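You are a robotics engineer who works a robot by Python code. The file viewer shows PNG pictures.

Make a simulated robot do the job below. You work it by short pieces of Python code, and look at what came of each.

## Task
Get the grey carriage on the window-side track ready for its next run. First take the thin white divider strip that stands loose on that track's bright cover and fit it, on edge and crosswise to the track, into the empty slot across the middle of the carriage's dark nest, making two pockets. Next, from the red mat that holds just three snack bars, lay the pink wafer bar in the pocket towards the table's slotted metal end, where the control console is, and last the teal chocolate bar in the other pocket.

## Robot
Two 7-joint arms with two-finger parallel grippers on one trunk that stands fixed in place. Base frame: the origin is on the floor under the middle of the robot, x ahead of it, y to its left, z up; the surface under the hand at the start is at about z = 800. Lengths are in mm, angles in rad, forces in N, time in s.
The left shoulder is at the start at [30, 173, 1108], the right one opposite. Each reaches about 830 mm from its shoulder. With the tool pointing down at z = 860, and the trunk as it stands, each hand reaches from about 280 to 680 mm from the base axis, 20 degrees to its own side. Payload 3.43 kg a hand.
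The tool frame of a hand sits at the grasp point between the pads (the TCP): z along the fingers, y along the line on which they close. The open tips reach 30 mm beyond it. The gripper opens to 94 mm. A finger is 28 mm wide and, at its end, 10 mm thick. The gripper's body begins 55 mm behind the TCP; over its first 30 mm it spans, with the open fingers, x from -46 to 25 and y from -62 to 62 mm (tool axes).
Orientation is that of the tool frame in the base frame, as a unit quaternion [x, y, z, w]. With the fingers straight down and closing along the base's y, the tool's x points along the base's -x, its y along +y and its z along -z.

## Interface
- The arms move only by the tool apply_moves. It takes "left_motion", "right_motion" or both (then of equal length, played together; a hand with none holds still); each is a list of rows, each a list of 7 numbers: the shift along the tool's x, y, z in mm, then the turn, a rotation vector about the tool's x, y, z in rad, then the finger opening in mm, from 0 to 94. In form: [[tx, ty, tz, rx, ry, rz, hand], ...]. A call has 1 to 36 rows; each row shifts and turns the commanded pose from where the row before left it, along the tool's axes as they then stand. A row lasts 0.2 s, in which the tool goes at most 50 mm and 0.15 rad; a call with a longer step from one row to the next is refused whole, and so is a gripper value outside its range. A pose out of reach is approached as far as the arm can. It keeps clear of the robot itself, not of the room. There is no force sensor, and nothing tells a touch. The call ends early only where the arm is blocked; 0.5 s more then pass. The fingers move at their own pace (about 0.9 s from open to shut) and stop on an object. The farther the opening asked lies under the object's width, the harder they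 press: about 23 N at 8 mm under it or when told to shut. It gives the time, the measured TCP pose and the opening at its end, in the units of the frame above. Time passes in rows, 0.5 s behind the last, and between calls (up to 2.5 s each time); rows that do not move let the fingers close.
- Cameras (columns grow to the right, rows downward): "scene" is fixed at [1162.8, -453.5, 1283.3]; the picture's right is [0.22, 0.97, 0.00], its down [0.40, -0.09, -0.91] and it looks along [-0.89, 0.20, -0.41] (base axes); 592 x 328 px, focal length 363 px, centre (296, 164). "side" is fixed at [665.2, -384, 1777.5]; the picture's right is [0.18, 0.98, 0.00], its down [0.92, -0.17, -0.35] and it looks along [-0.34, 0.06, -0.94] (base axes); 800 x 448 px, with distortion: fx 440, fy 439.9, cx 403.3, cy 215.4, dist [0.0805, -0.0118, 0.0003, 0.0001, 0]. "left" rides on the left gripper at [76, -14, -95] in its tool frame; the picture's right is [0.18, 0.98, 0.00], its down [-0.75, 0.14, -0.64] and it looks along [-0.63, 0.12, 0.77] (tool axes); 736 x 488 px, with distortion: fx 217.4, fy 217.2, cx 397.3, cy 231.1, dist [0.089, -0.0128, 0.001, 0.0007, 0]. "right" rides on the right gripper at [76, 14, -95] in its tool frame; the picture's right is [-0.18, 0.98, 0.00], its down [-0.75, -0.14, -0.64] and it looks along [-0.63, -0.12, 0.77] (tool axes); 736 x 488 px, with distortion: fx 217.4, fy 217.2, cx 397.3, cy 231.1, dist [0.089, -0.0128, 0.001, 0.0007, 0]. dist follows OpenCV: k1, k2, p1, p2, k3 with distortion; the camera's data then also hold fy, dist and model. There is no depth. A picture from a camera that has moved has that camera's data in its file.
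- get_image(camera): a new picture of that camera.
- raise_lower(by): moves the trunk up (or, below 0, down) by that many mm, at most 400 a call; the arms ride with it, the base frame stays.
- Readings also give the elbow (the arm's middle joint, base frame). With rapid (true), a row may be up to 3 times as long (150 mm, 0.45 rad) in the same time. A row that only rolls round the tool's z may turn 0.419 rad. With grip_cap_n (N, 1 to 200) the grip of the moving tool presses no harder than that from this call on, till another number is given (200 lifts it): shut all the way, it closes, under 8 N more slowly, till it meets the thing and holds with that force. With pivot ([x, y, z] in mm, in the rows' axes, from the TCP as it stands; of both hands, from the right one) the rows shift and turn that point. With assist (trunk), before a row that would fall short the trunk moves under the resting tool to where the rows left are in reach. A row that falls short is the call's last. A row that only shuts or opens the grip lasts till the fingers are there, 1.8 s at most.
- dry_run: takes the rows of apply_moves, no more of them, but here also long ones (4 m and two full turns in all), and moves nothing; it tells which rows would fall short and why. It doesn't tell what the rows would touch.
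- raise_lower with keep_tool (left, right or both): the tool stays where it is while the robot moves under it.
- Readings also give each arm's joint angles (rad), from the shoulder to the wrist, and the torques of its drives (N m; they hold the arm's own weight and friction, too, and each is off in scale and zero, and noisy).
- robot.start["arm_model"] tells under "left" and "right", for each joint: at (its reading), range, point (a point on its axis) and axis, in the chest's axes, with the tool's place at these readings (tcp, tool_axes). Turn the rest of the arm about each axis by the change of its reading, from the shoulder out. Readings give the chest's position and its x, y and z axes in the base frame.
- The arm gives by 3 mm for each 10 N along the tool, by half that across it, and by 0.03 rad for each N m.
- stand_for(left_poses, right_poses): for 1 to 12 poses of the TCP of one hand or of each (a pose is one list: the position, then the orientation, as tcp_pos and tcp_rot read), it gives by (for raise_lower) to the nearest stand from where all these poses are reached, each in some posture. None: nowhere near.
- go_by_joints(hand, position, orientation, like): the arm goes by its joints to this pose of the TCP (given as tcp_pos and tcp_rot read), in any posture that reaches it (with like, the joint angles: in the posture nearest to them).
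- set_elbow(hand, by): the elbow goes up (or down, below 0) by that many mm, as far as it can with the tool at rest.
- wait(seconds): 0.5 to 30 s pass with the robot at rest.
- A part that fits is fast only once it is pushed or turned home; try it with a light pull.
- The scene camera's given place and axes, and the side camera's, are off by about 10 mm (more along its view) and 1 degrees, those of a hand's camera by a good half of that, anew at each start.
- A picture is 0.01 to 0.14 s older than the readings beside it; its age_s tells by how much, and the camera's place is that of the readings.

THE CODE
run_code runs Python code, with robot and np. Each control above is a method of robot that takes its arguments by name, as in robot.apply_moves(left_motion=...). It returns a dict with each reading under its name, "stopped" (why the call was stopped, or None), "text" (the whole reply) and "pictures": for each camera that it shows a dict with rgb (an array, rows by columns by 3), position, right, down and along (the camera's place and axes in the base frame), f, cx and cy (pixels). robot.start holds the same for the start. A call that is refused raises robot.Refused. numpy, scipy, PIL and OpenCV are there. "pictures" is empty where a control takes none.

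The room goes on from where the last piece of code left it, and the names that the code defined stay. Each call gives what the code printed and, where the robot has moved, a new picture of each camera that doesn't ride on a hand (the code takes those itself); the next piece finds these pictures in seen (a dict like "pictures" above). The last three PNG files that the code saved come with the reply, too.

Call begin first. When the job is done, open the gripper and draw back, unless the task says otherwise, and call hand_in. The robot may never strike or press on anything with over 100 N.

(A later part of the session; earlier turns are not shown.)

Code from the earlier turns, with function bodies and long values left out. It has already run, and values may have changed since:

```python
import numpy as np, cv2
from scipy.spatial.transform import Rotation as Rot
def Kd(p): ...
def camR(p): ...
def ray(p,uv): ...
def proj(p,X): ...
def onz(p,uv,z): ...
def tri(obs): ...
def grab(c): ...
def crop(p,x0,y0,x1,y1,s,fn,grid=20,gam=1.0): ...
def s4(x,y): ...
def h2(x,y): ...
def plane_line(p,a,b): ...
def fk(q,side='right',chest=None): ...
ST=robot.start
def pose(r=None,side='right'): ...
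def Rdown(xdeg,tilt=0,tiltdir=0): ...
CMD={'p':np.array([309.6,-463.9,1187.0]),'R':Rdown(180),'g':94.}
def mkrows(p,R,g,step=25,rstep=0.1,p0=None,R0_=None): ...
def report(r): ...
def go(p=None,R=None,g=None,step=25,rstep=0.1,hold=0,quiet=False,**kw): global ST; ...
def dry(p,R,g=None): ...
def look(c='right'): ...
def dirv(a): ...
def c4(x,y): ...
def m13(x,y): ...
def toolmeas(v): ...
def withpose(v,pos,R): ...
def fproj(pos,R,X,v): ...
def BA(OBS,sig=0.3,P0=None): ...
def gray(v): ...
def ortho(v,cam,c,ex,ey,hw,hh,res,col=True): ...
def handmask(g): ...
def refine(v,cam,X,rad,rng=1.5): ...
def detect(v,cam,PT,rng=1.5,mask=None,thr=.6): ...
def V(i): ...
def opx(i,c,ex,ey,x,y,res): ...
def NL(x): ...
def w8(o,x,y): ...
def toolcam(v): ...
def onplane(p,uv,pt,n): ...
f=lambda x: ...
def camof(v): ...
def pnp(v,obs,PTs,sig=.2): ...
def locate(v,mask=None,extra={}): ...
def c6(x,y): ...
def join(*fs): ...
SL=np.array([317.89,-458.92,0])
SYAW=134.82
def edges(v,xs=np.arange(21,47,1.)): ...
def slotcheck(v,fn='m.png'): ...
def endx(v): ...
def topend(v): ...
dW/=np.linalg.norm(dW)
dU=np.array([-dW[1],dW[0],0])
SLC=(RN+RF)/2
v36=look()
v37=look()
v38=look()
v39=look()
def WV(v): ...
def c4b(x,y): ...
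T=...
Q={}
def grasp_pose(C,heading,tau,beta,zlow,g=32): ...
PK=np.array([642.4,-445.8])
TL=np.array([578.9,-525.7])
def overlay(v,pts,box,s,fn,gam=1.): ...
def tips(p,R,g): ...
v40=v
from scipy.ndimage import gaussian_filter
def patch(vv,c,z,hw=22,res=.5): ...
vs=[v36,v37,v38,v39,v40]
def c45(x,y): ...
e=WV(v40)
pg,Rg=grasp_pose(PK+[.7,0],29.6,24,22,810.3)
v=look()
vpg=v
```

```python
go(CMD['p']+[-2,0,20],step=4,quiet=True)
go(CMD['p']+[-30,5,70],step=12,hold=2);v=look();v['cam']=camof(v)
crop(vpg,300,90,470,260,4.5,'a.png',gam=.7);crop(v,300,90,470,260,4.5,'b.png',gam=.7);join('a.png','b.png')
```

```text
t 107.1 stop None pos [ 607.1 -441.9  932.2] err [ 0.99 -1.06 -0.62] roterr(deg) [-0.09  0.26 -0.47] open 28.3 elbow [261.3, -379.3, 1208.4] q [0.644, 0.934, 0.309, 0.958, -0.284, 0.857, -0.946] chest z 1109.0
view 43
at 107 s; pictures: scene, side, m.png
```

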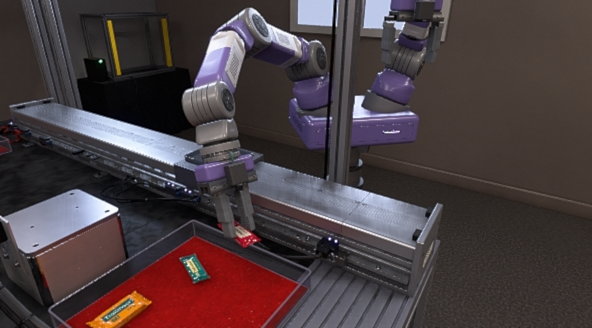

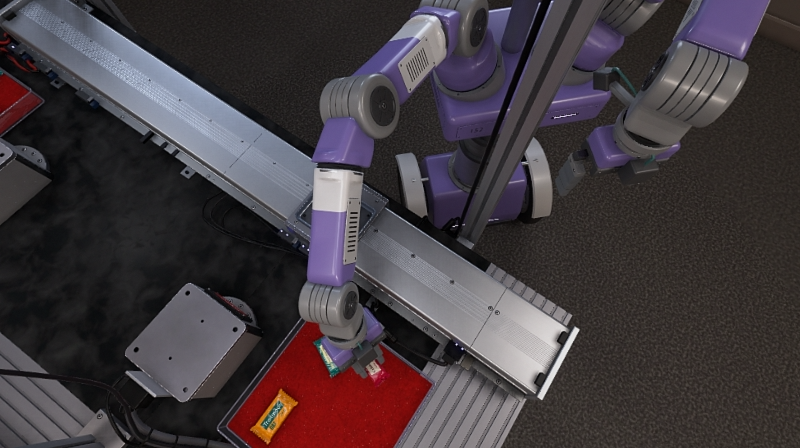

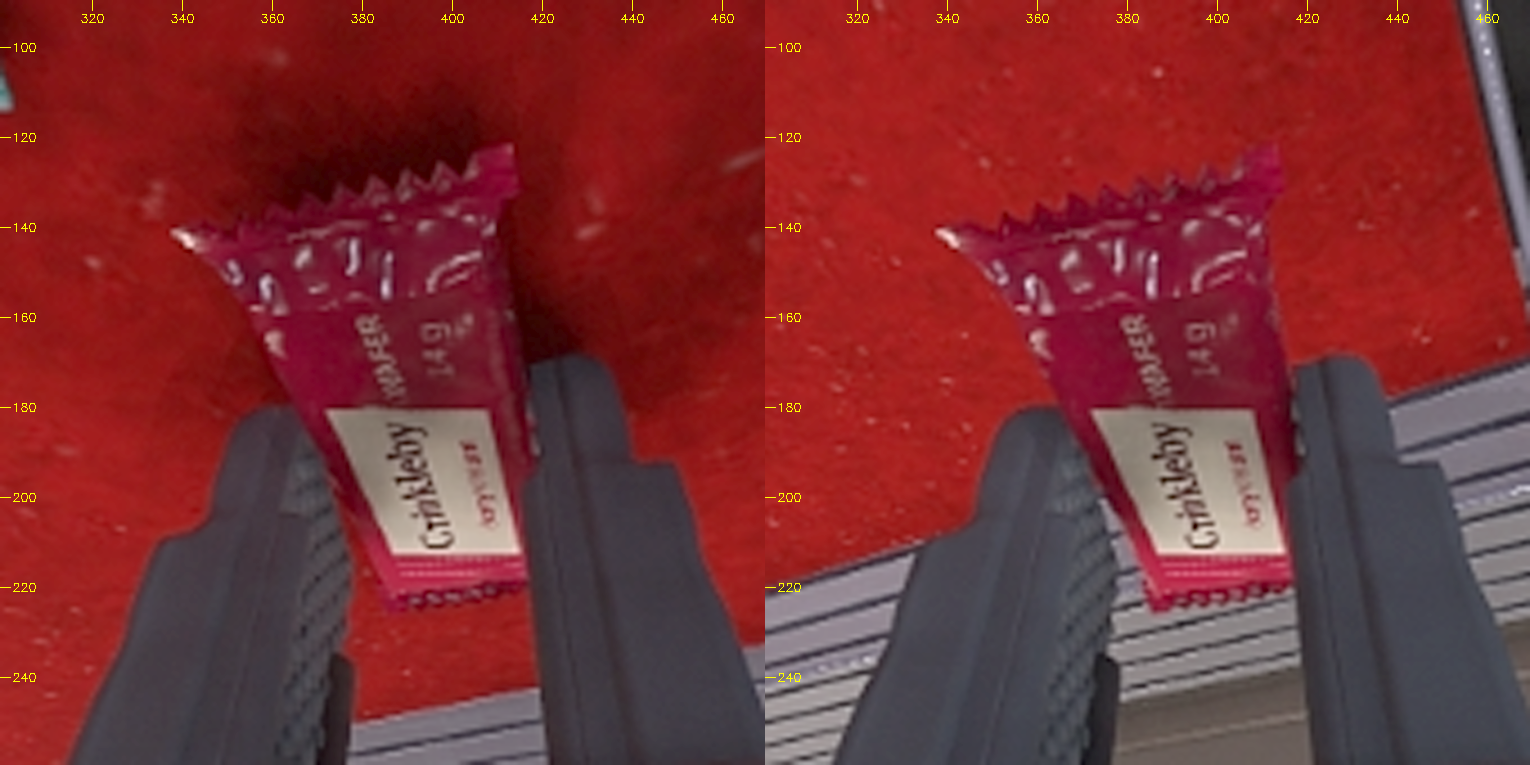

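```python
def c6b(x,y): return (280+(x+.5)/6-.5,60+(y+.5)/6-.5)
w=WV(vpg);pt,Rt=toolmeas(vpg)
nl=onz(w,c6b(347,487),816.5);nr=onz(w,c6b(804,371),813.6);fl=onz(w,c6b(636,996),812.8)
l1=onz(w,c6b(772,726),818.2);l3=onz(w,c6b(812,916),818.2);l2=onz(w,c6b(555,726),818.2);l4=onz(w,c6b(643,918),818.2)
print(nl,nr,fl,np.linalg.norm(nl-nr),np.linalg.norm(fl-nl))
hd=lambda d:np.degrees(np.arctan2(d[1],d[0]))
print('head',hd(fl-nl),hd(l3-l1),hd(l4-l2),hd(nr-nl)-90,'tool',hd(-Rt[:,0]),hd(Rt[:,1])-90)
cen=(nr+fl)/2;cen[2]=806.8
BC=Rt.T@(cen-pt);print('bar bottom centre in tool',BC)
PPK=SLC+dU*30.7;PPK[2]=923.6
Rp=Rdown(SYAW,23.8,SYAW-180)
BCp=BC.copy();BCp[1]=0
pp=PPK-Rp@BCp;print(pp)
go(CMD['p']*[1,1,0]+[-40,0,1005],step=15,quiet=True)
dry(pp*[1,1,0]+[0,0,1005],Rp)
go(pp*[1,1,0]+[0,0,1005],Rp,step=18,rstep=.08,quiet=True)
go(pp+[0,0,24],step=6,hold=3);v=look()
m3=np.zeros((488,736),np.uint8);m3[270:]=1;m3[115:,320:470]=1
locate(v,m3)
crop(v,180,0,600,290,3.7,'a.png',gam=.8)
```

```text
[ 616.06 -483.04  816.5 ] [ 598.51 -453.33  813.6 ] [ 695.94 -437.83  812.8 ] 34.62644194465017 91.86747410838592
head 29.505479531717327 29.102476609096904 29.564938500647344 30.566617834786612 tool 29.866277382064315 28.520291820692833
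bar bottom centre in tool [ 5.4   0.08 35.11]
[ 333.17 -430.73  957.9 ]
every row is in reach
t 114.0 stop None pos [ 336.1 -430.9  982.8] err [ 2.93 -0.17  0.9 ] roterr(deg) [-0.02  0.41 -0.2 ] open 28.3 elbow [95.5, -304.6, 1396.2] q [0.126, 0.115, -0.485, 2.281, -1.145, 0.314, 1.182] chest z 1109.0
view 44
 pnp {'B1': 0.36, 'c0': 0.75, 'c1': 0.42, 'c2': 0.15} shift [ 0.01 -0.45  0.07] [ 0.07  0.02 -0.11]
 tool [ 335.45 -430.92  982.68] cmd err [ 2.29 -0.18  0.78] [ 0.04  0.37 -0.38]
at 114 s; pictures: scene, side, a.png
```

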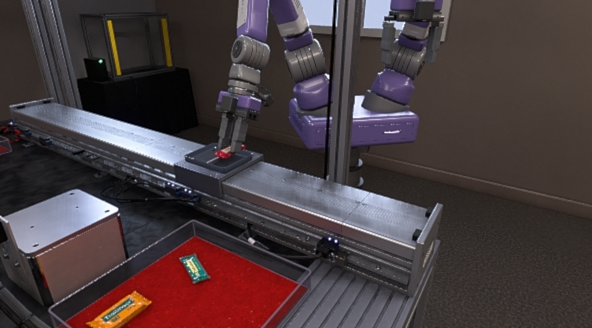

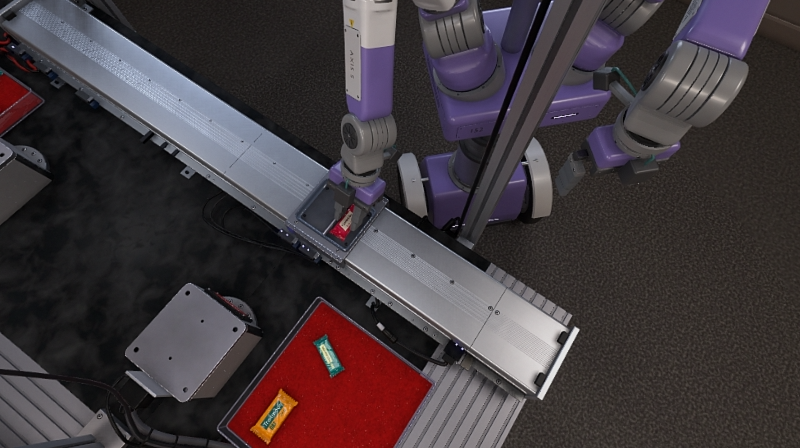

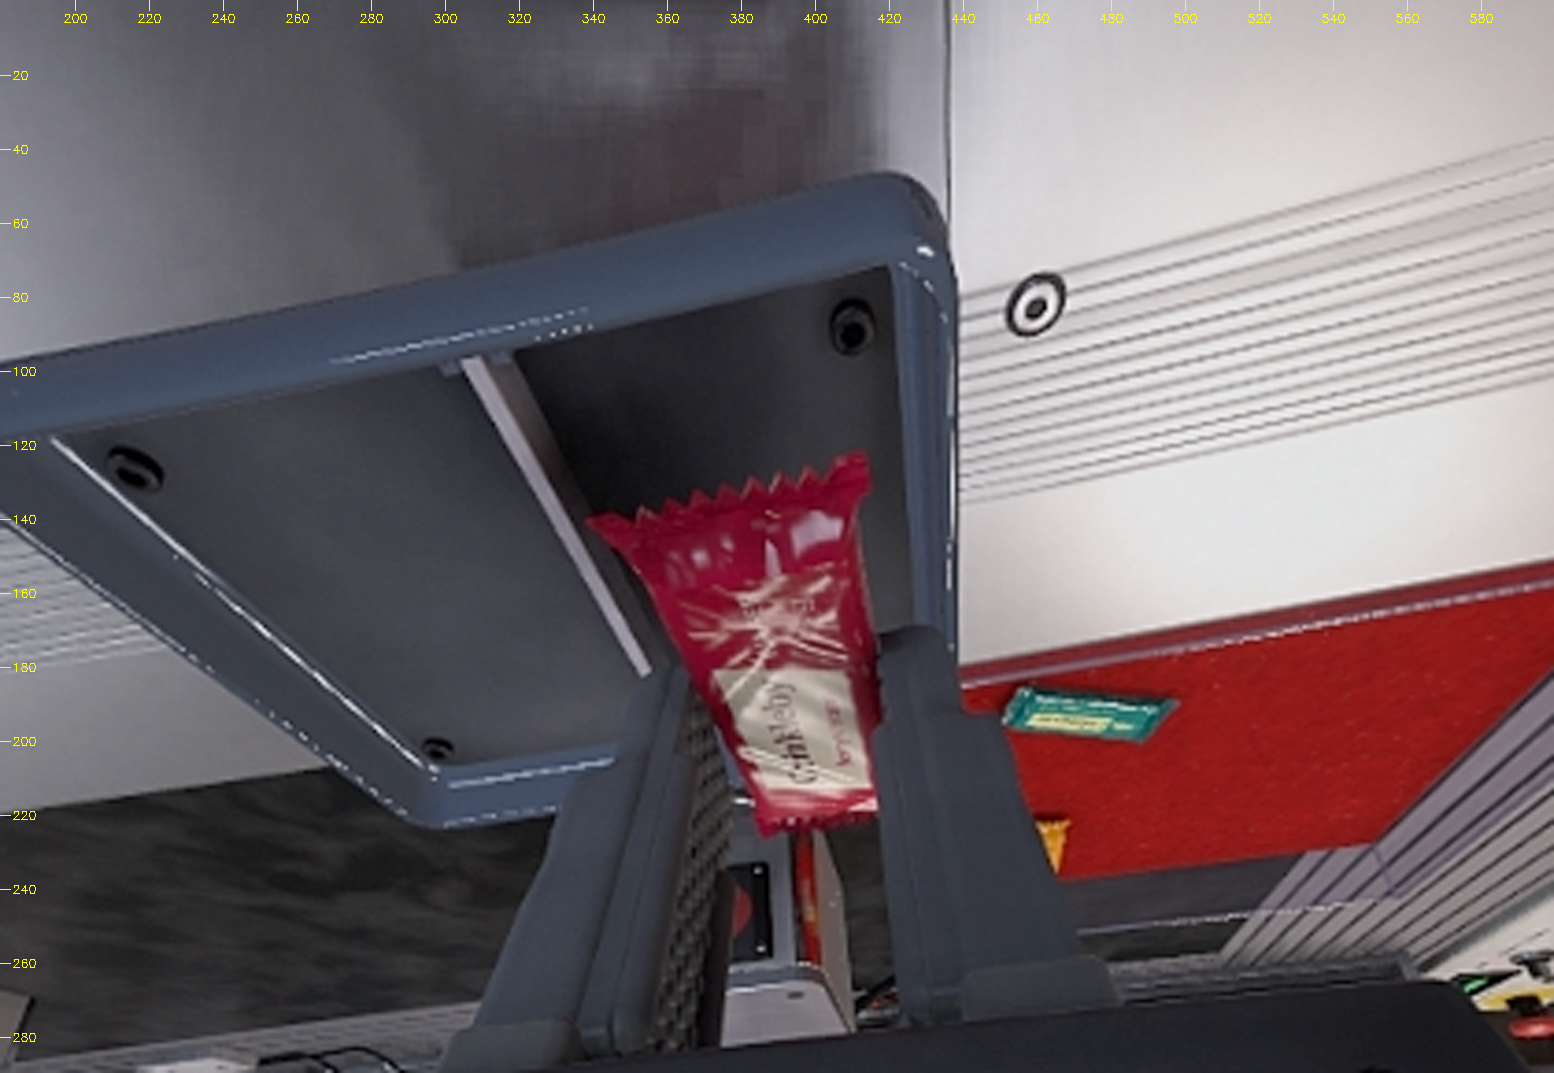

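```python
def pocketcheck(v,BCp,half):
    p,R=v['lp'],v['lR'];c=p+R@BCp
    print(' bar centre U,W,z',(c-SLC)@dU,(c-SLC)@dW,c[2],' finger outer U',[round(float((p+R@np.array([x,y,z])-SLC)@dU),1) for y in(-half,half) for x,z in((14,29.5),(-13,29.5),(14,15))],'heading',hd(-R[:,0]))
corr=np.array([-1.7,.1,0])
go(pp+corr+[0,0,8],step=3,hold=3);v=look();locate(v,m3);pocketcheck(v,BCp,24.5)
crop(v,260,40,500,260,6,'a.png',gam=.8);print(ST['right_joint torques'])
```

```text
t 115.9 stop None pos [ 332.7 -430.4  965.4] err [ 1.23  0.23 -0.5 ] roterr(deg) [-0.02  0.41 -0.2 ] open 28.3 elbow [112.7, -308.7, 1394.7] q [0.115, 0.161, -0.527, 2.3, -1.29, 0.257, 1.33] chest z 1109.0
view 45
 pnp {'B1': 0.24, 'c1': 0.24, 'c2': 0.07, 's1': 0.2, 's2': 0.61} shift [ 0.56 -0.17  0.93] [-0.02  0.04 -0.09]
 tool [ 332.74 -430.25  966.22] cmd err [1.28 0.39 0.32] [-0.09  0.38 -0.37]
 bar centre U,W,z 30.48506255281036 -0.7651163005859848 931.8869132339439  finger outer U [6.1, 6.0, 6.2, 55.1, 55.0, 55.2] heading -45.400381823458716
[-3.03, -6.97, 1.48, -4.79, 0.01, 0.03, -0.1]
at 116 s; pictures: scene, side, a.png
```

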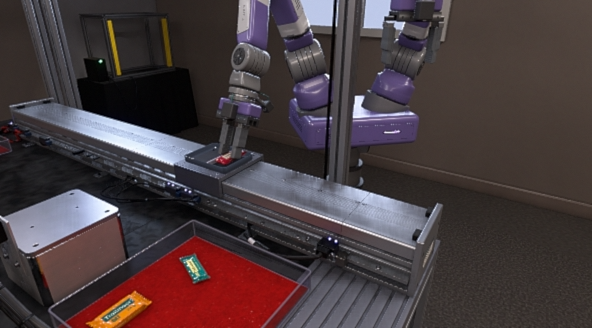

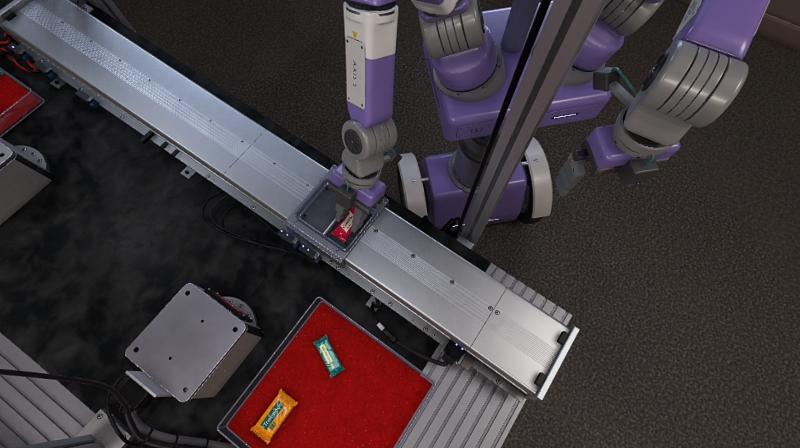

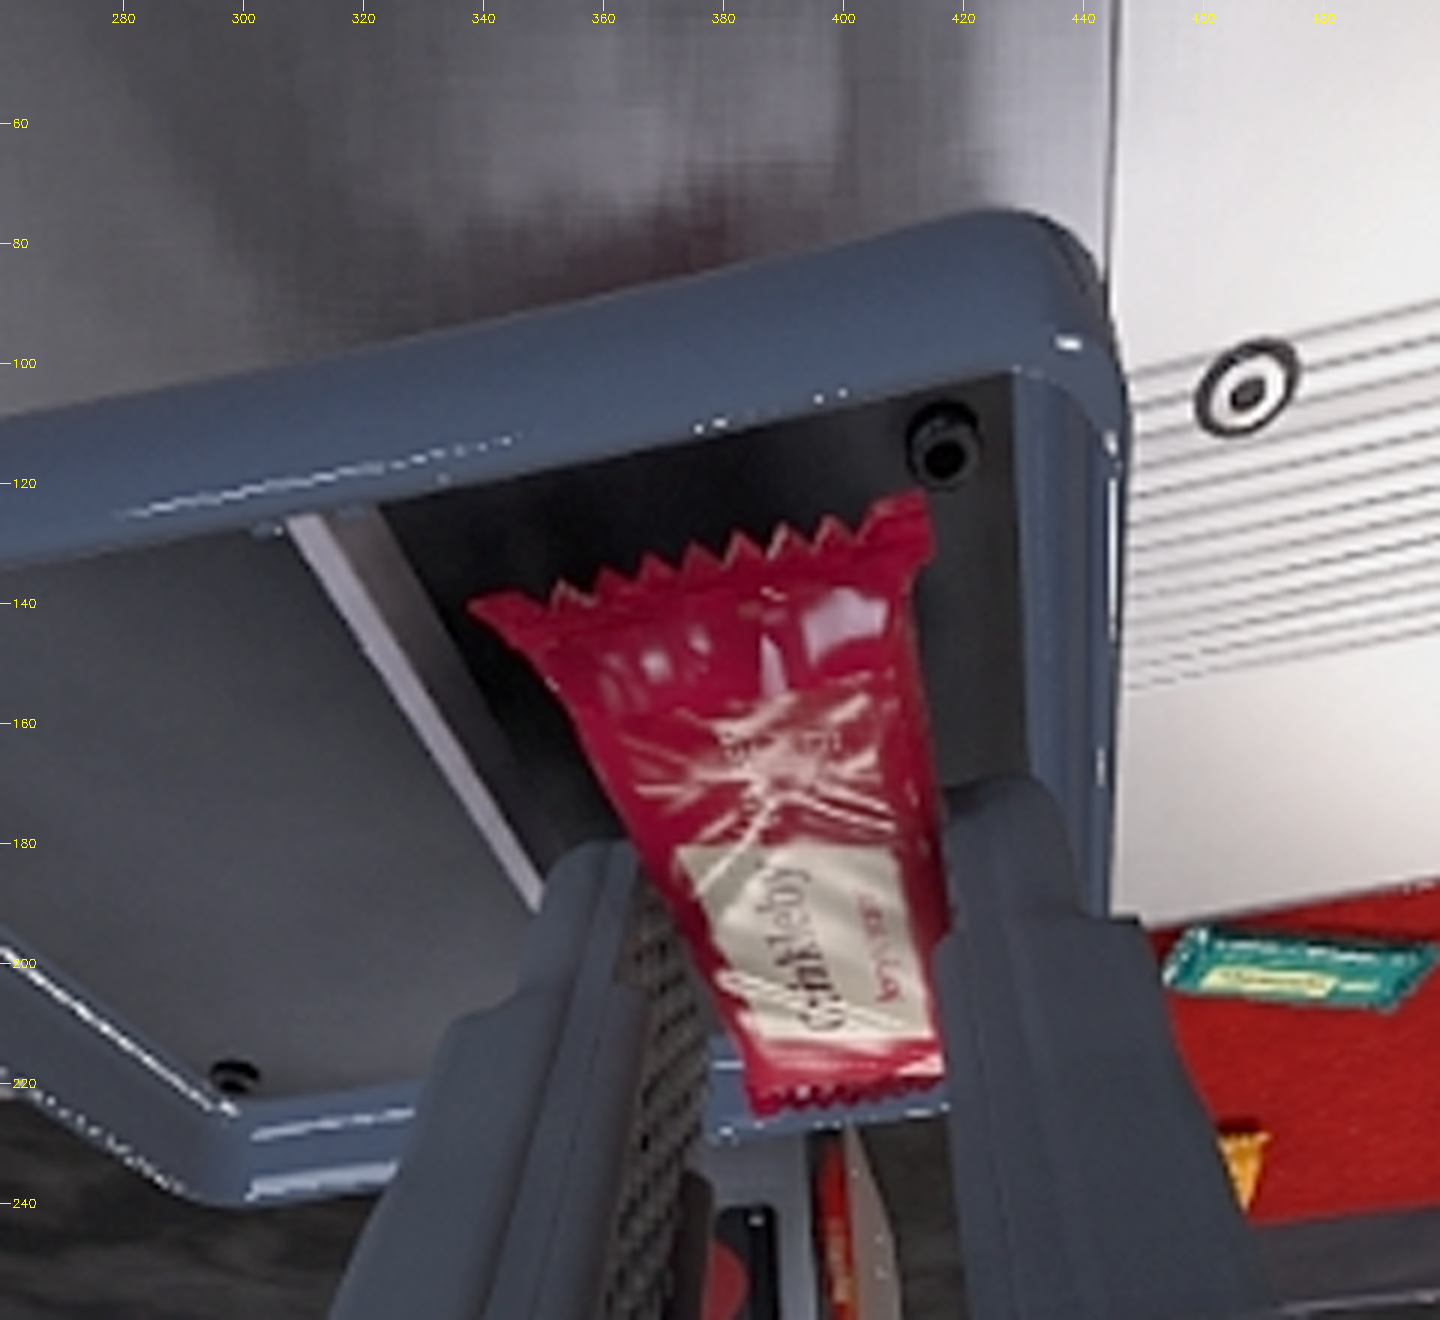

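```python
go(pp+corr+[0,0,.3],step=1.5,hold=3);v=look();locate(v,m3);pocketcheck(v,BCp,24.5);print(ST['right_joint torques'])
crop(v,280,80,480,260,4,'a.png',gam=.8)
go(g=33,hold=4);v=look();crop(v,280,80,480,260,4,'b.png',gam=.8);join('a.png','b.png')
```

```text
t 117.8 stop None pos [ 332.8 -429.6  958.8] err [1.33 1.03 0.6 ] roterr(deg) [-0.25  0.38 -0.34] open 28.4 elbow [118.8, -304.3, 1393.2] q [0.101, 0.188, -0.55, 2.306, -1.379, 0.234, 1.426] chest z 1109.0
view 46
 pnp {'B1': 0.51, 'c2': 0.03, 's2': 0.35} shift [ 0.47 -0.95  0.03] [ 0.04 -0.03  0.01]
 tool [ 332.99 -429.68  958.42] cmd err [1.52 0.96 0.22] [-0.2   0.36 -0.29]
 bar centre U,W,z 31.03522792355128 -0.9441536683509002 924.0984500037438  finger outer U [6.6, 6.5, 6.7, 55.6, 55.5, 55.7] heading -45.29765251076197
[-3.08, -6.2, 1.17, -3.41, 0.12, 0.08, -0.03]
t 119.2 stop None pos [ 333.6 -429.5  958.3] err [2.13 1.13 0.1 ] roterr(deg) [-0.14  0.34 -0.32] open 33.5 elbow [118.4, -305.4, 1392.5] q [0.101, 0.192, -0.553, 2.306, -1.391, 0.23, 1.438] chest z 1109.0
view 47
at 119 s; pictures: scene, side, m.png
```

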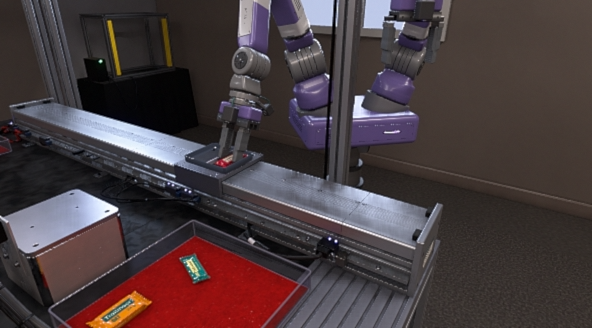

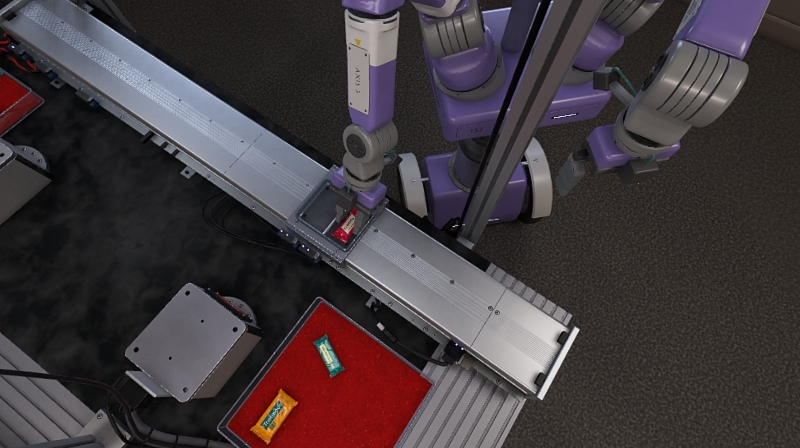

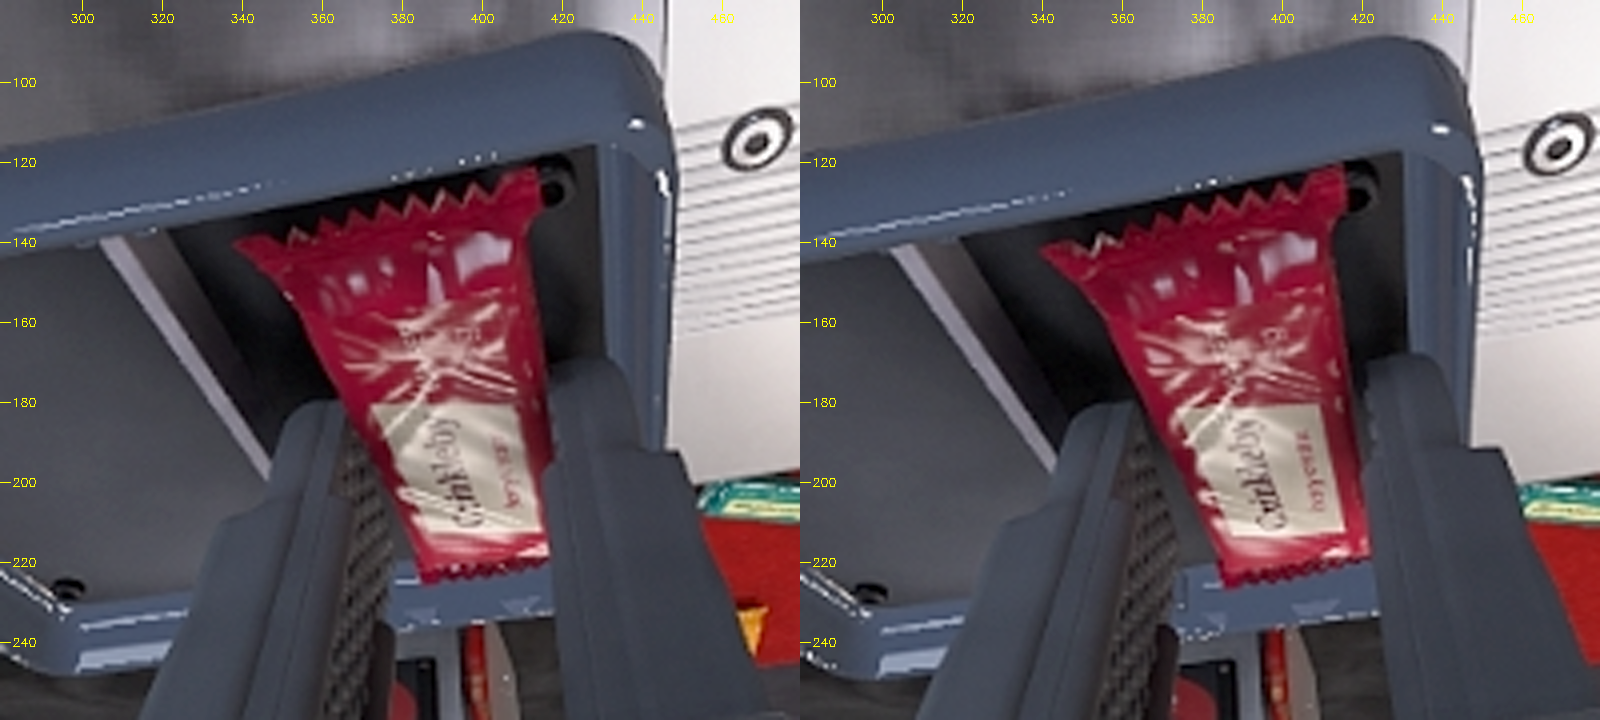

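```python
go(CMD['p']+[0,0,21],step=3,quiet=True)
go(CMD['p']+[0,0,25],step=10,quiet=True)
go(SL+dirv(SYAW)*-20+[0,0,1005],Rdown(SYAW),g=94,hold=2);v=look();locate(v)
crop(v,220,20,560,260,4.5,'a.png',gam=.8)
pg,Rg=grasp_pose(TL+[.5,0],21.3,20,19,809.3,g=26)
go([540,-530,1005],Rg,g=56,quiet=True)
go(pg-Rg[:,2]*80,Rg,quiet=True)
go(pg-Rg[:,2]*35,Rg,step=10,hold=3);v=look();v['cam']=camof(v);v49=v
overlay(v,[([Q[k] for k in Q if k[:2]=='tl'],(255,255,0)),(tips(pg,Rg,56),(0,255,255))],(220,20,560,290),4.5,'b.png')
```

```text
t 123.6 stop None pos [ 335.3 -472.  1004.5] err [ 3.31  1.11 -0.5 ] roterr(deg) [ 0.15  0.06 -0.36] open 94.0 elbow [135.0, -328.0, 1374.6] q [0.365, 0.265, -0.377, 1.808, -0.213, 0.867, 0.195] chest z 1109.0
view 48
 pnp {'c0': 0.03, 'c1': 0.01, 'c2': 0.04} shift [-0.11  0.25 -0.2 ] [0.01 0.   0.05]
 tool [ 335.14 -471.43 1003.15] cmd err [ 3.15  1.68 -1.85] [ 0.2   0.05 -0.26]
t 129.8 stop None pos [ 567.4 -531.2  873.4] err [ 2.15 -0.88 -1.54] roterr(deg) [-0.17  0.18 -0.02] open 56.0 elbow [261.8, -393.2, 1159.5] q [0.686, 1.08, 0.056, 0.714, -0.03, 0.949, -1.086] chest z 1109.0
view 49
at 130 s; pictures: scene, side, a.png, b.png
```

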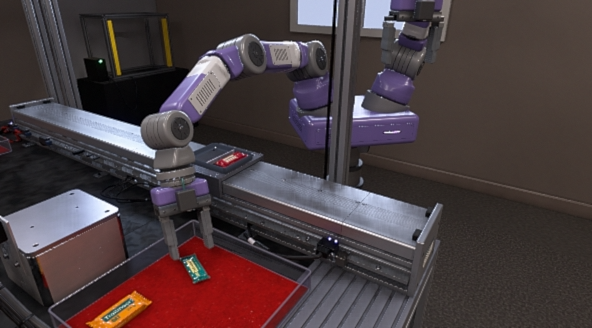

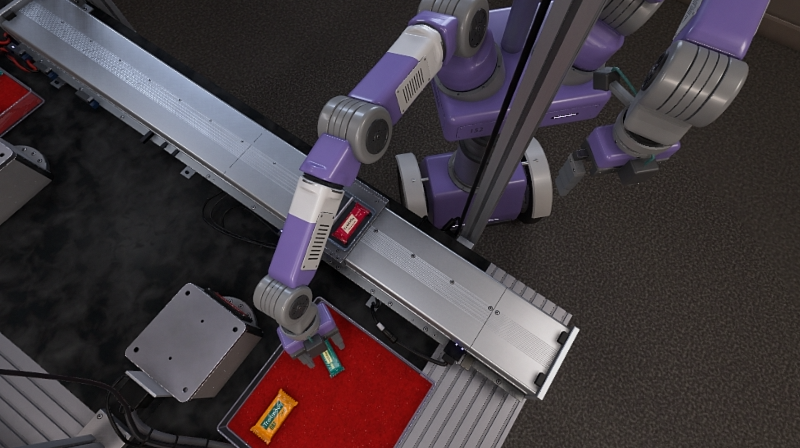

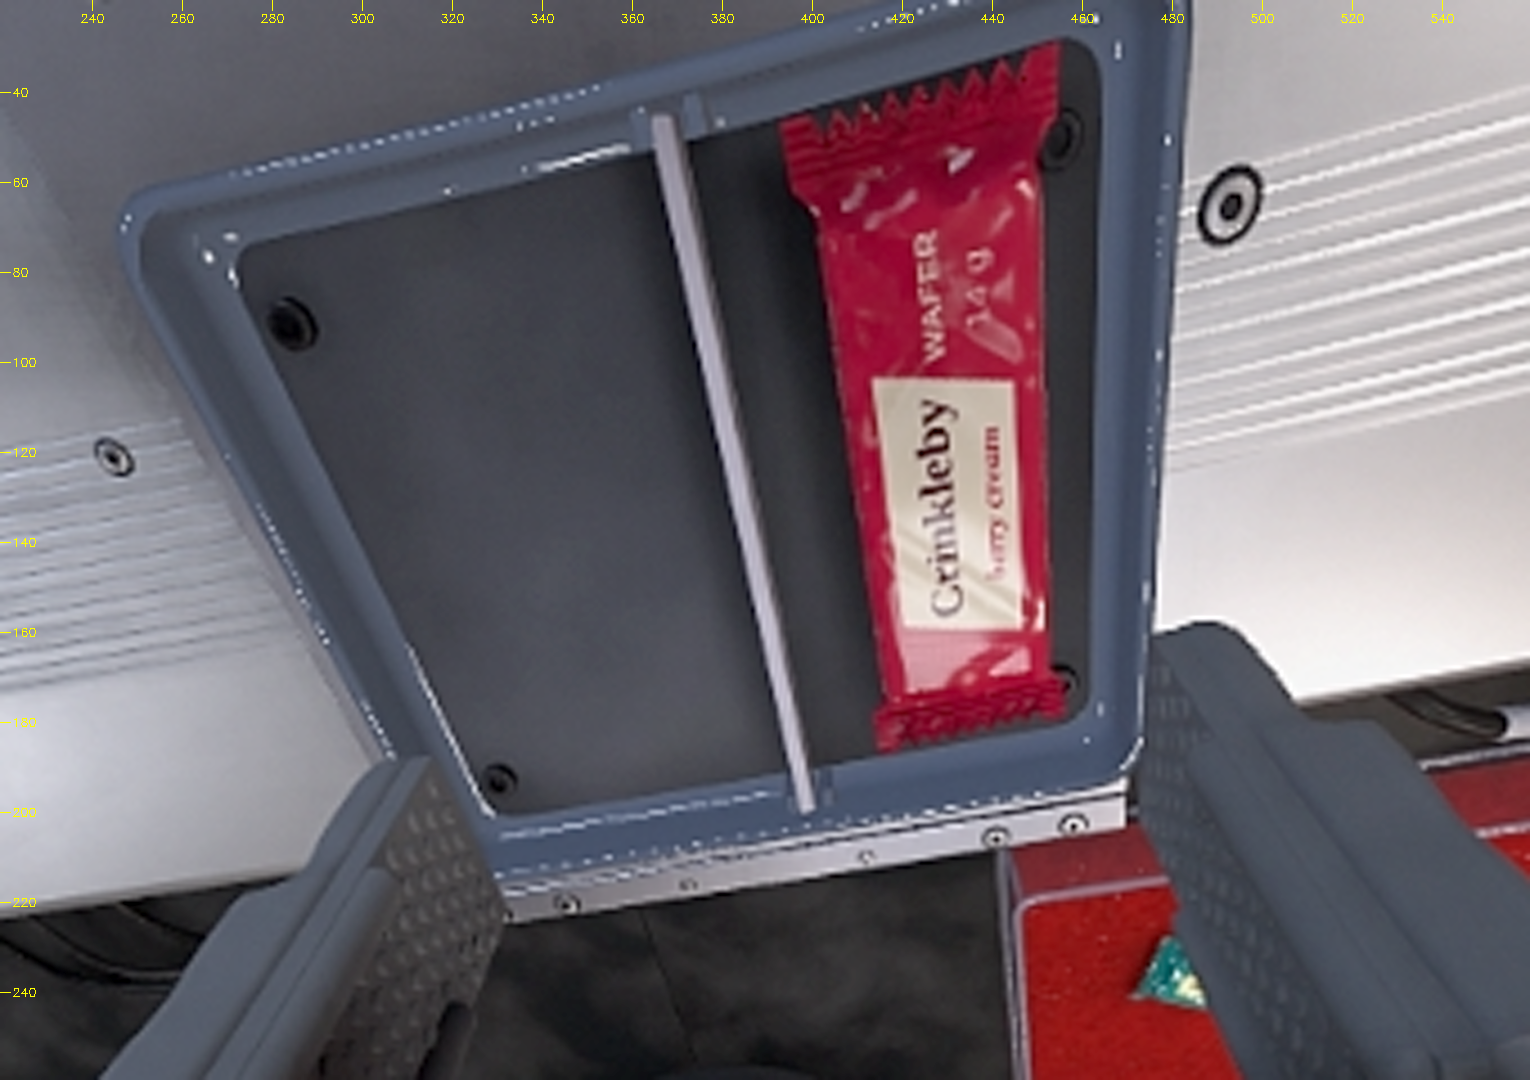

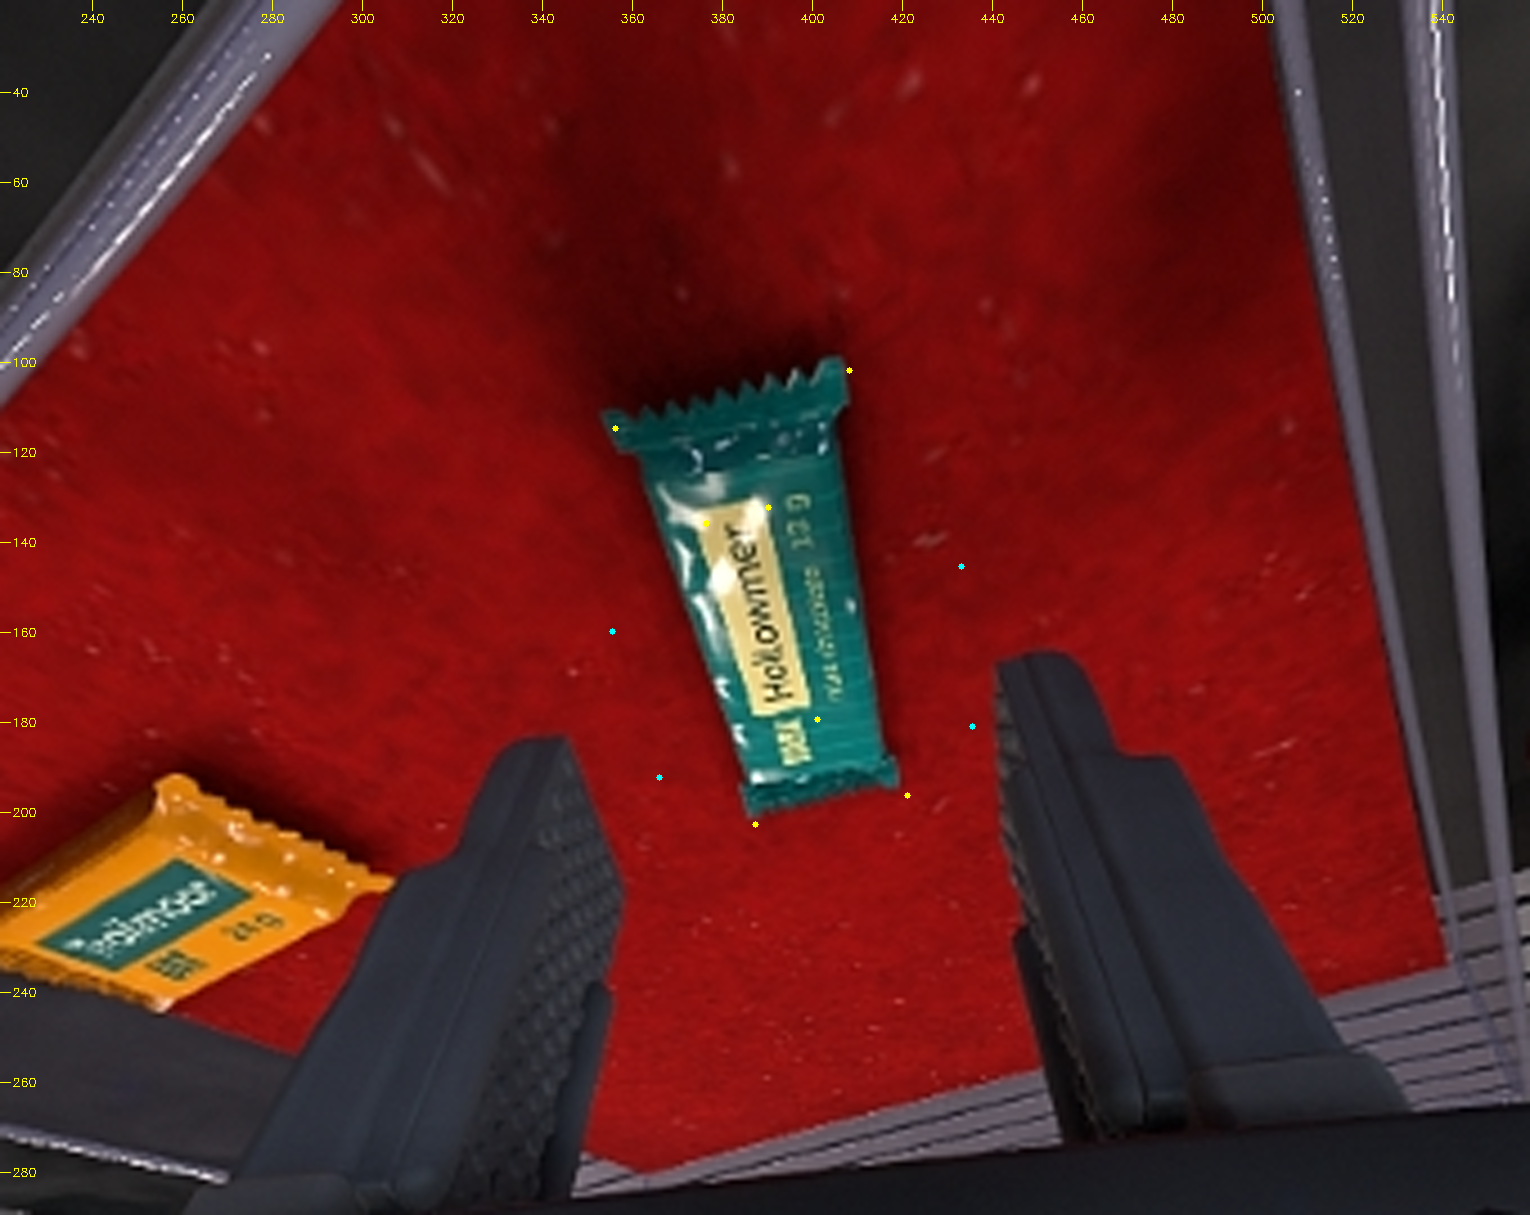

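```python
print(ST['right_joint torques'])
pg=pg+Rg@np.array([0,-1.,0])+[-1,0,0]
go(pg-Rg[:,2]*10,g=50,step=8,quiet=True);go(pg,step=2.5,hold=3);v=look();v['cam']=camof(v);print(ST['right_joint torques'],toolmeas(v)[0]-pg)
p,R=toolmeas(v);print(np.array(tips(p,R,50)))
overlay(v,[([Q[k] for k in Q if k[:2]=='tl'],(255,255,0))],(280,60,500,280),6,'a.png',gam=.7)
```

```text
[-6.2, -17.55, 1.73, -6.75, 0.35, -0.1, -0.05]
t 132.9 stop None pos [ 577. -529.  842.] err [ 1.08 -1.65 -0.07] roterr(deg) [-0.06  0.2  -0.  ] open 50.1 elbow [274.5, -388.2, 1116.9] q [0.684, 1.21, 0.056, 0.557, -0.031, 0.977, -1.089] chest z 1109.0
view 50
[-6.39, -18.33, 1.47, -6.45, 0.37, -0.09, -0.07] [ 0.34 -0.29 -1.47]
[[ 606.13 -543.26  817.61]
 [ 588.1  -496.64  816.87]
 [ 582.48 -552.55  808.47]
 [ 564.45 -505.93  807.73]]
at 133 s; pictures: scene, side, a.png
```

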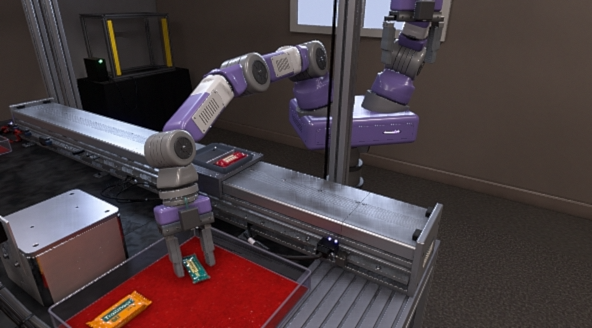

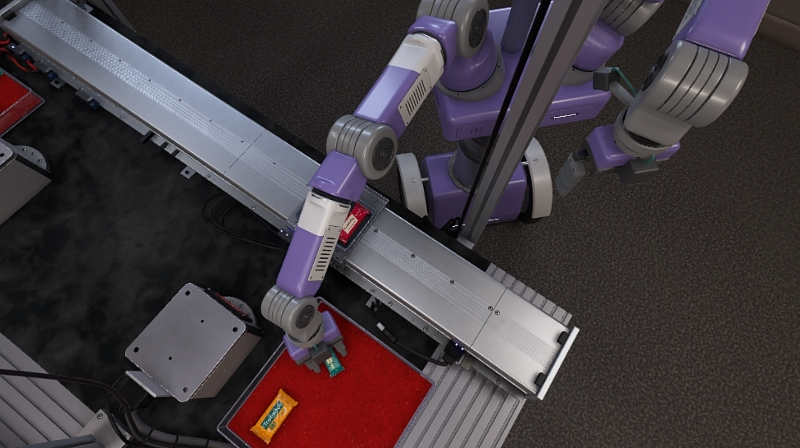

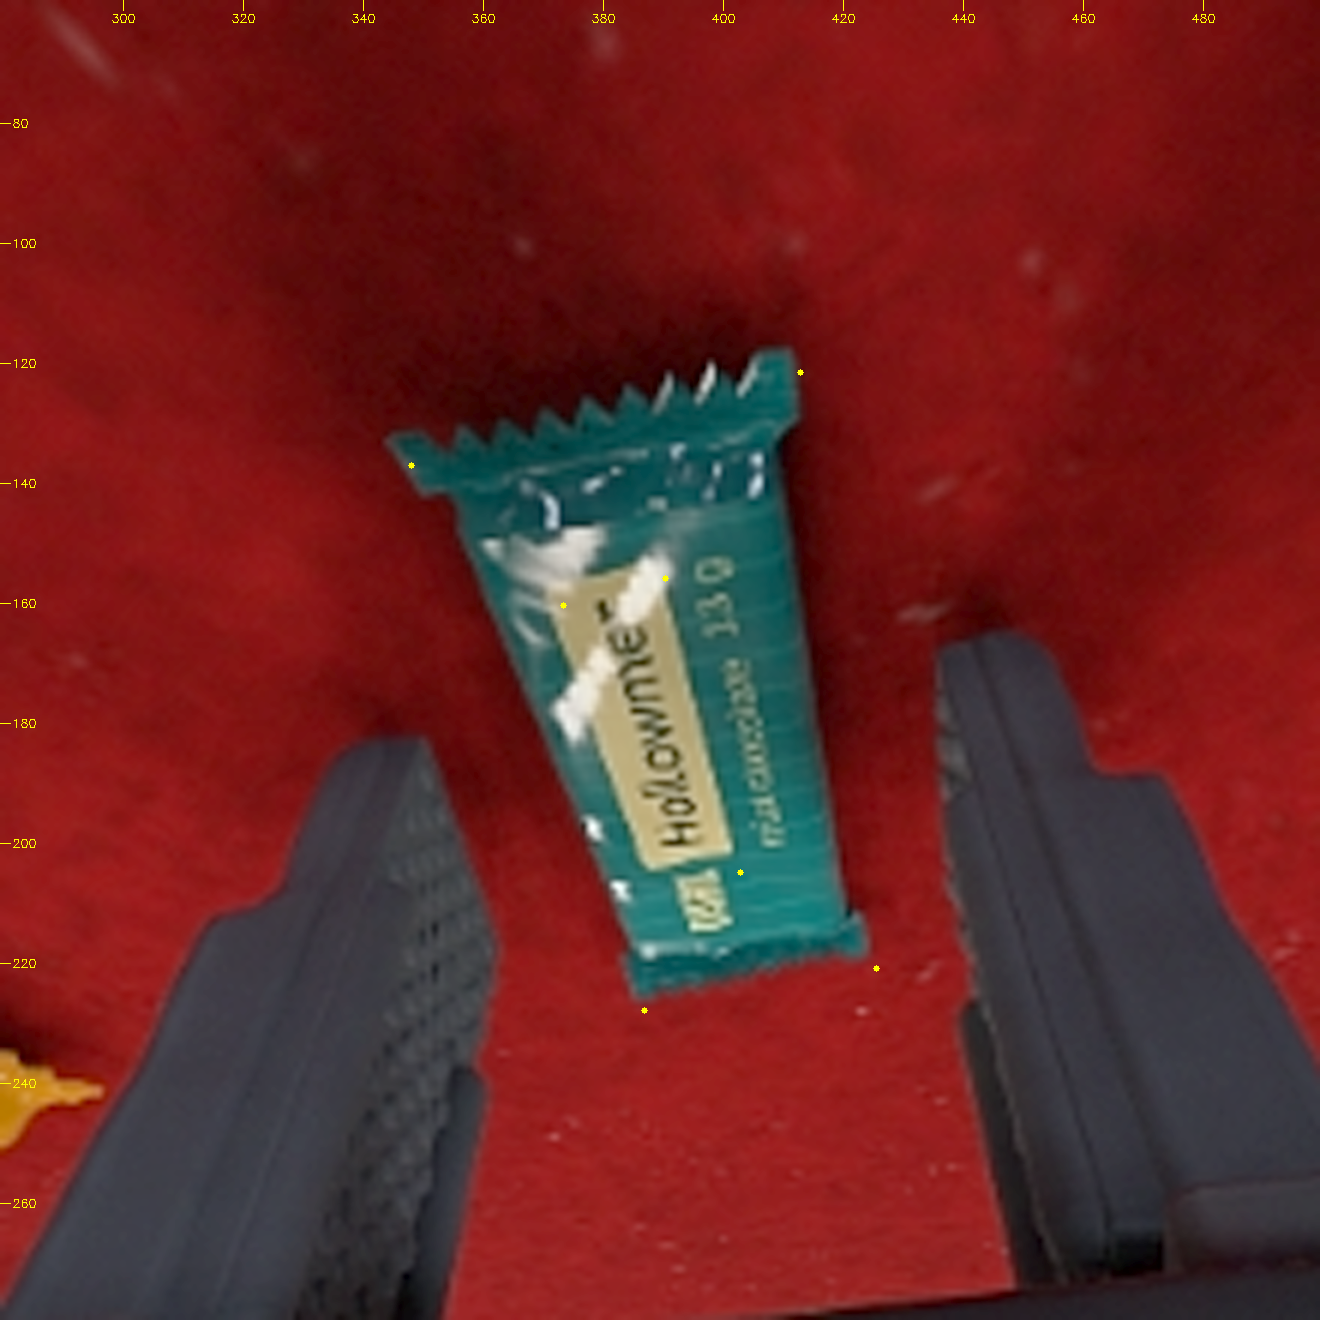

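```python
go(CMD['p']+[0,0,-.7],g=40,step=1,hold=2);print(ST['right_joint torques'])
go(g=0,hold=6,grip_cap_n=10);v=look();v['cam']=camof(v);vtg=v;print(ST['right_joint torques'],toolmeas(v)[0])
go(CMD['p']+[-1,0,20],step=4,hold=2);v=look()
crop(vtg,310,90,460,260,5,'a.png',gam=.7);crop(v,310,90,460,260,5,'b.png',gam=.7);join('a.png','b.png')
```

```text
t 134.8 stop None pos [ 576.  -527.4  840.9] err [ 0.08 -0.05 -0.47] roterr(deg) [-0.06  0.2  -0.  ] open 40.3 elbow [274.7, -386.2, 1118.2] q [0.684, 1.211, 0.056, 0.555, -0.031, 0.977, -1.091] chest z 1109.0
[-6.44, -18.39, 1.53, -6.57, 0.38, -0.06, -0.07]
t 137.2 stop None pos [ 576.  -527.4  840.9] err [ 0.08 -0.05 -0.47] roterr(deg) [-0.06  0.2  -0.  ] open 26.4 elbow [274.7, -386.2, 1118.2] q [0.684, 1.211, 0.056, 0.555, -0.031, 0.977, -1.091] chest z 1109.0
view 51
[-6.53, -18.4, 1.41, -6.51, 0.38, -0.06, -0.06] [ 576.26 -527.61  839.92]
t 138.9 stop None pos [ 576.2 -529.1  860.5] err [ 1.28 -1.75 -0.87] roterr(deg) [-0.06  0.2  -0.  ] open 26.4 elbow [273.9, -386.1, 1136.8] q [0.675, 1.155, 0.054, 0.606, -0.033, 0.984, -1.079] chest z 1109.0
view 52
at 139 s; pictures: scene, side, m.png
```

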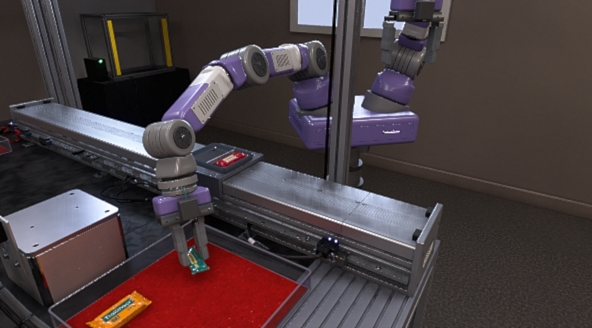

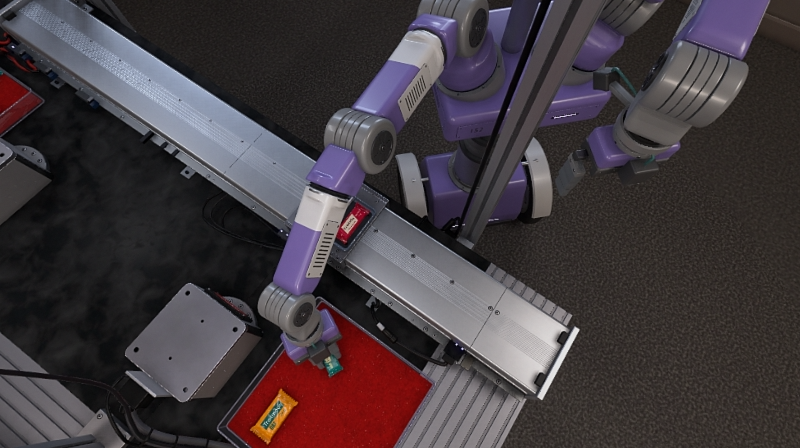

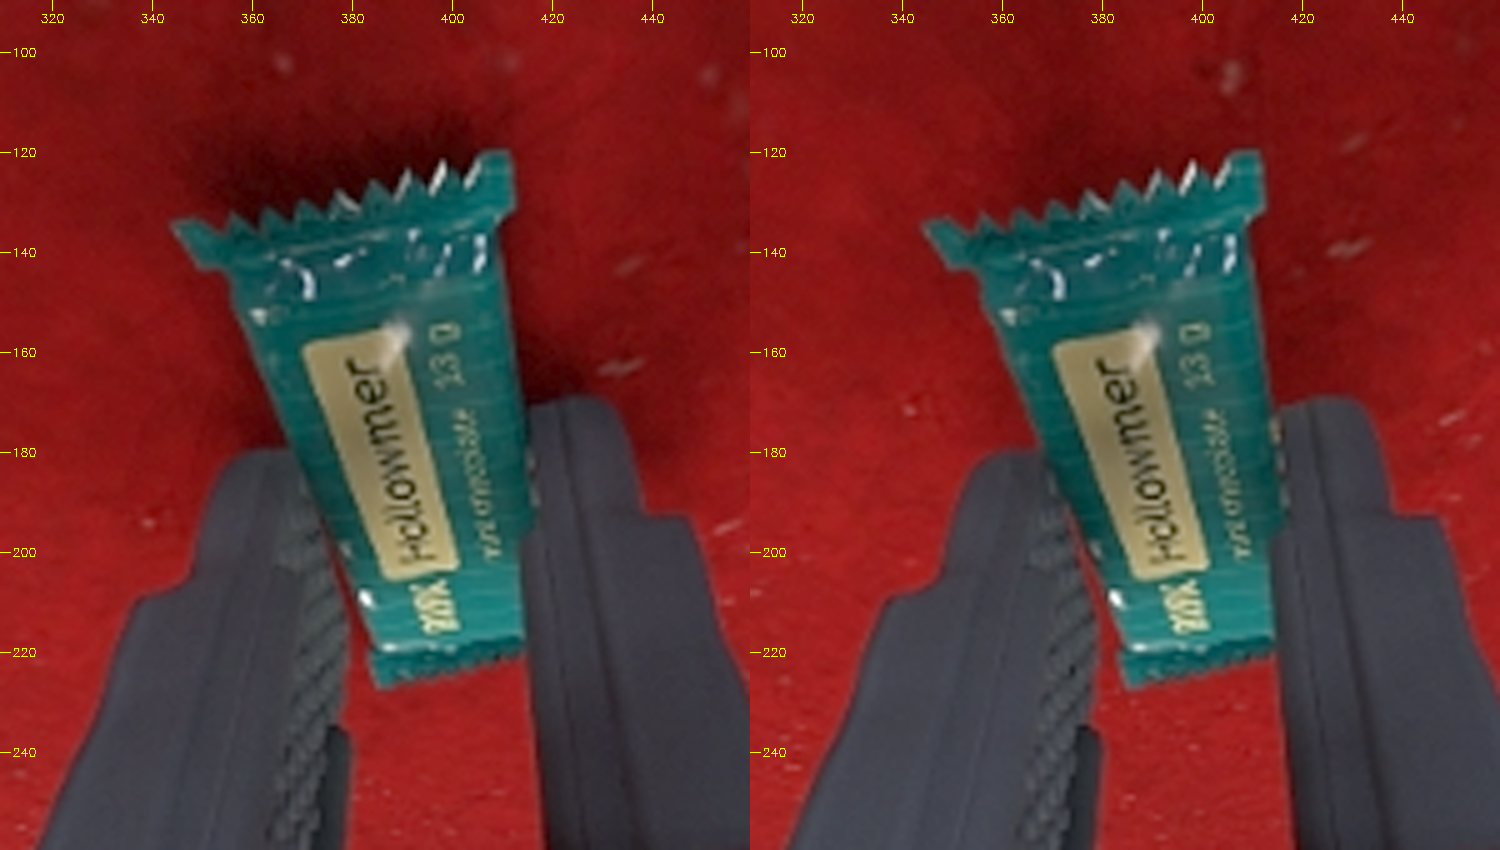

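```python
def c5(x,y): return (310+(x+.5)/5-.5,90+(y+.5)/5-.5)
w=WV(vtg);pt,Rt=toolmeas(vtg)
nl=onz(w,c5(172,227),814.2);nr=onz(w,c5(510,151),812.3);fl=onz(w,c5(378,690),814)
print(np.linalg.norm(nl-nr),np.linalg.norm(fl-nl),hd(fl-nl),hd(-Rt[:,0]))
cen=(nr+fl)/2;cen[2]=806.3
BCt=Rt.T@(cen-pt);print(BCt);BCt[1]=0
PTL=SLC+dU*-34.5;PTL[2]=923.6
Rp=Rdown(SYAW,20,SYAW-180);pp=PTL-Rp@BCt;print(pp)
go(CMD['p']+[-15,5,60],step=12,quiet=True)
go([530,-520,1005],step=15,quiet=True)
dry(pp*[1,1,0]+[0,0,1005],Rp)
go(pp*[1,1,0]+[0,0,1005],Rp,step=18,rstep=.08,quiet=True)
go(pp+[-1.3,0,20],step=6,hold=3);v=look();locate(v,m3);pocketcheck(v,BCt,23.5)
crop(v,200,0,620,290,3.7,'a.png',gam=.8)
```

```text
30.9396466736711 83.65649721461392 21.17888901932073 21.468558214475543
[ 7.62  0.1  32.99]
[ 290.52 -480.32  957.2 ]
every row is in reach
t 147.1 stop None pos [ 289.1 -480.5  977.4] err [-0.12 -0.18  0.2 ] roterr(deg) [-0.06  0.16 -0.27] open 26.4 elbow [79.8, -315.5, 1396.9] q [0.326, 0.089, -0.504, 2.232, -0.661, 0.271, 0.524] chest z 1109.0
view 53
 pnp {'c0': 0.01} shift [-0.1   0.01 -0.01] [ 0.  0. -0.]
 tool [ 288.79 -479.54  976.47] cmd err [-0.43  0.78 -0.74] [-0.1   0.13 -0.23]
 bar centre U,W,z -35.29066121748034 -1.7789421517229325 942.8607878289025  finger outer U [-58.8, -58.8, -58.7, -11.8, -11.8, -11.7] heading -45.352313137330796
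at 147 s; pictures: scene, side, a.png
```

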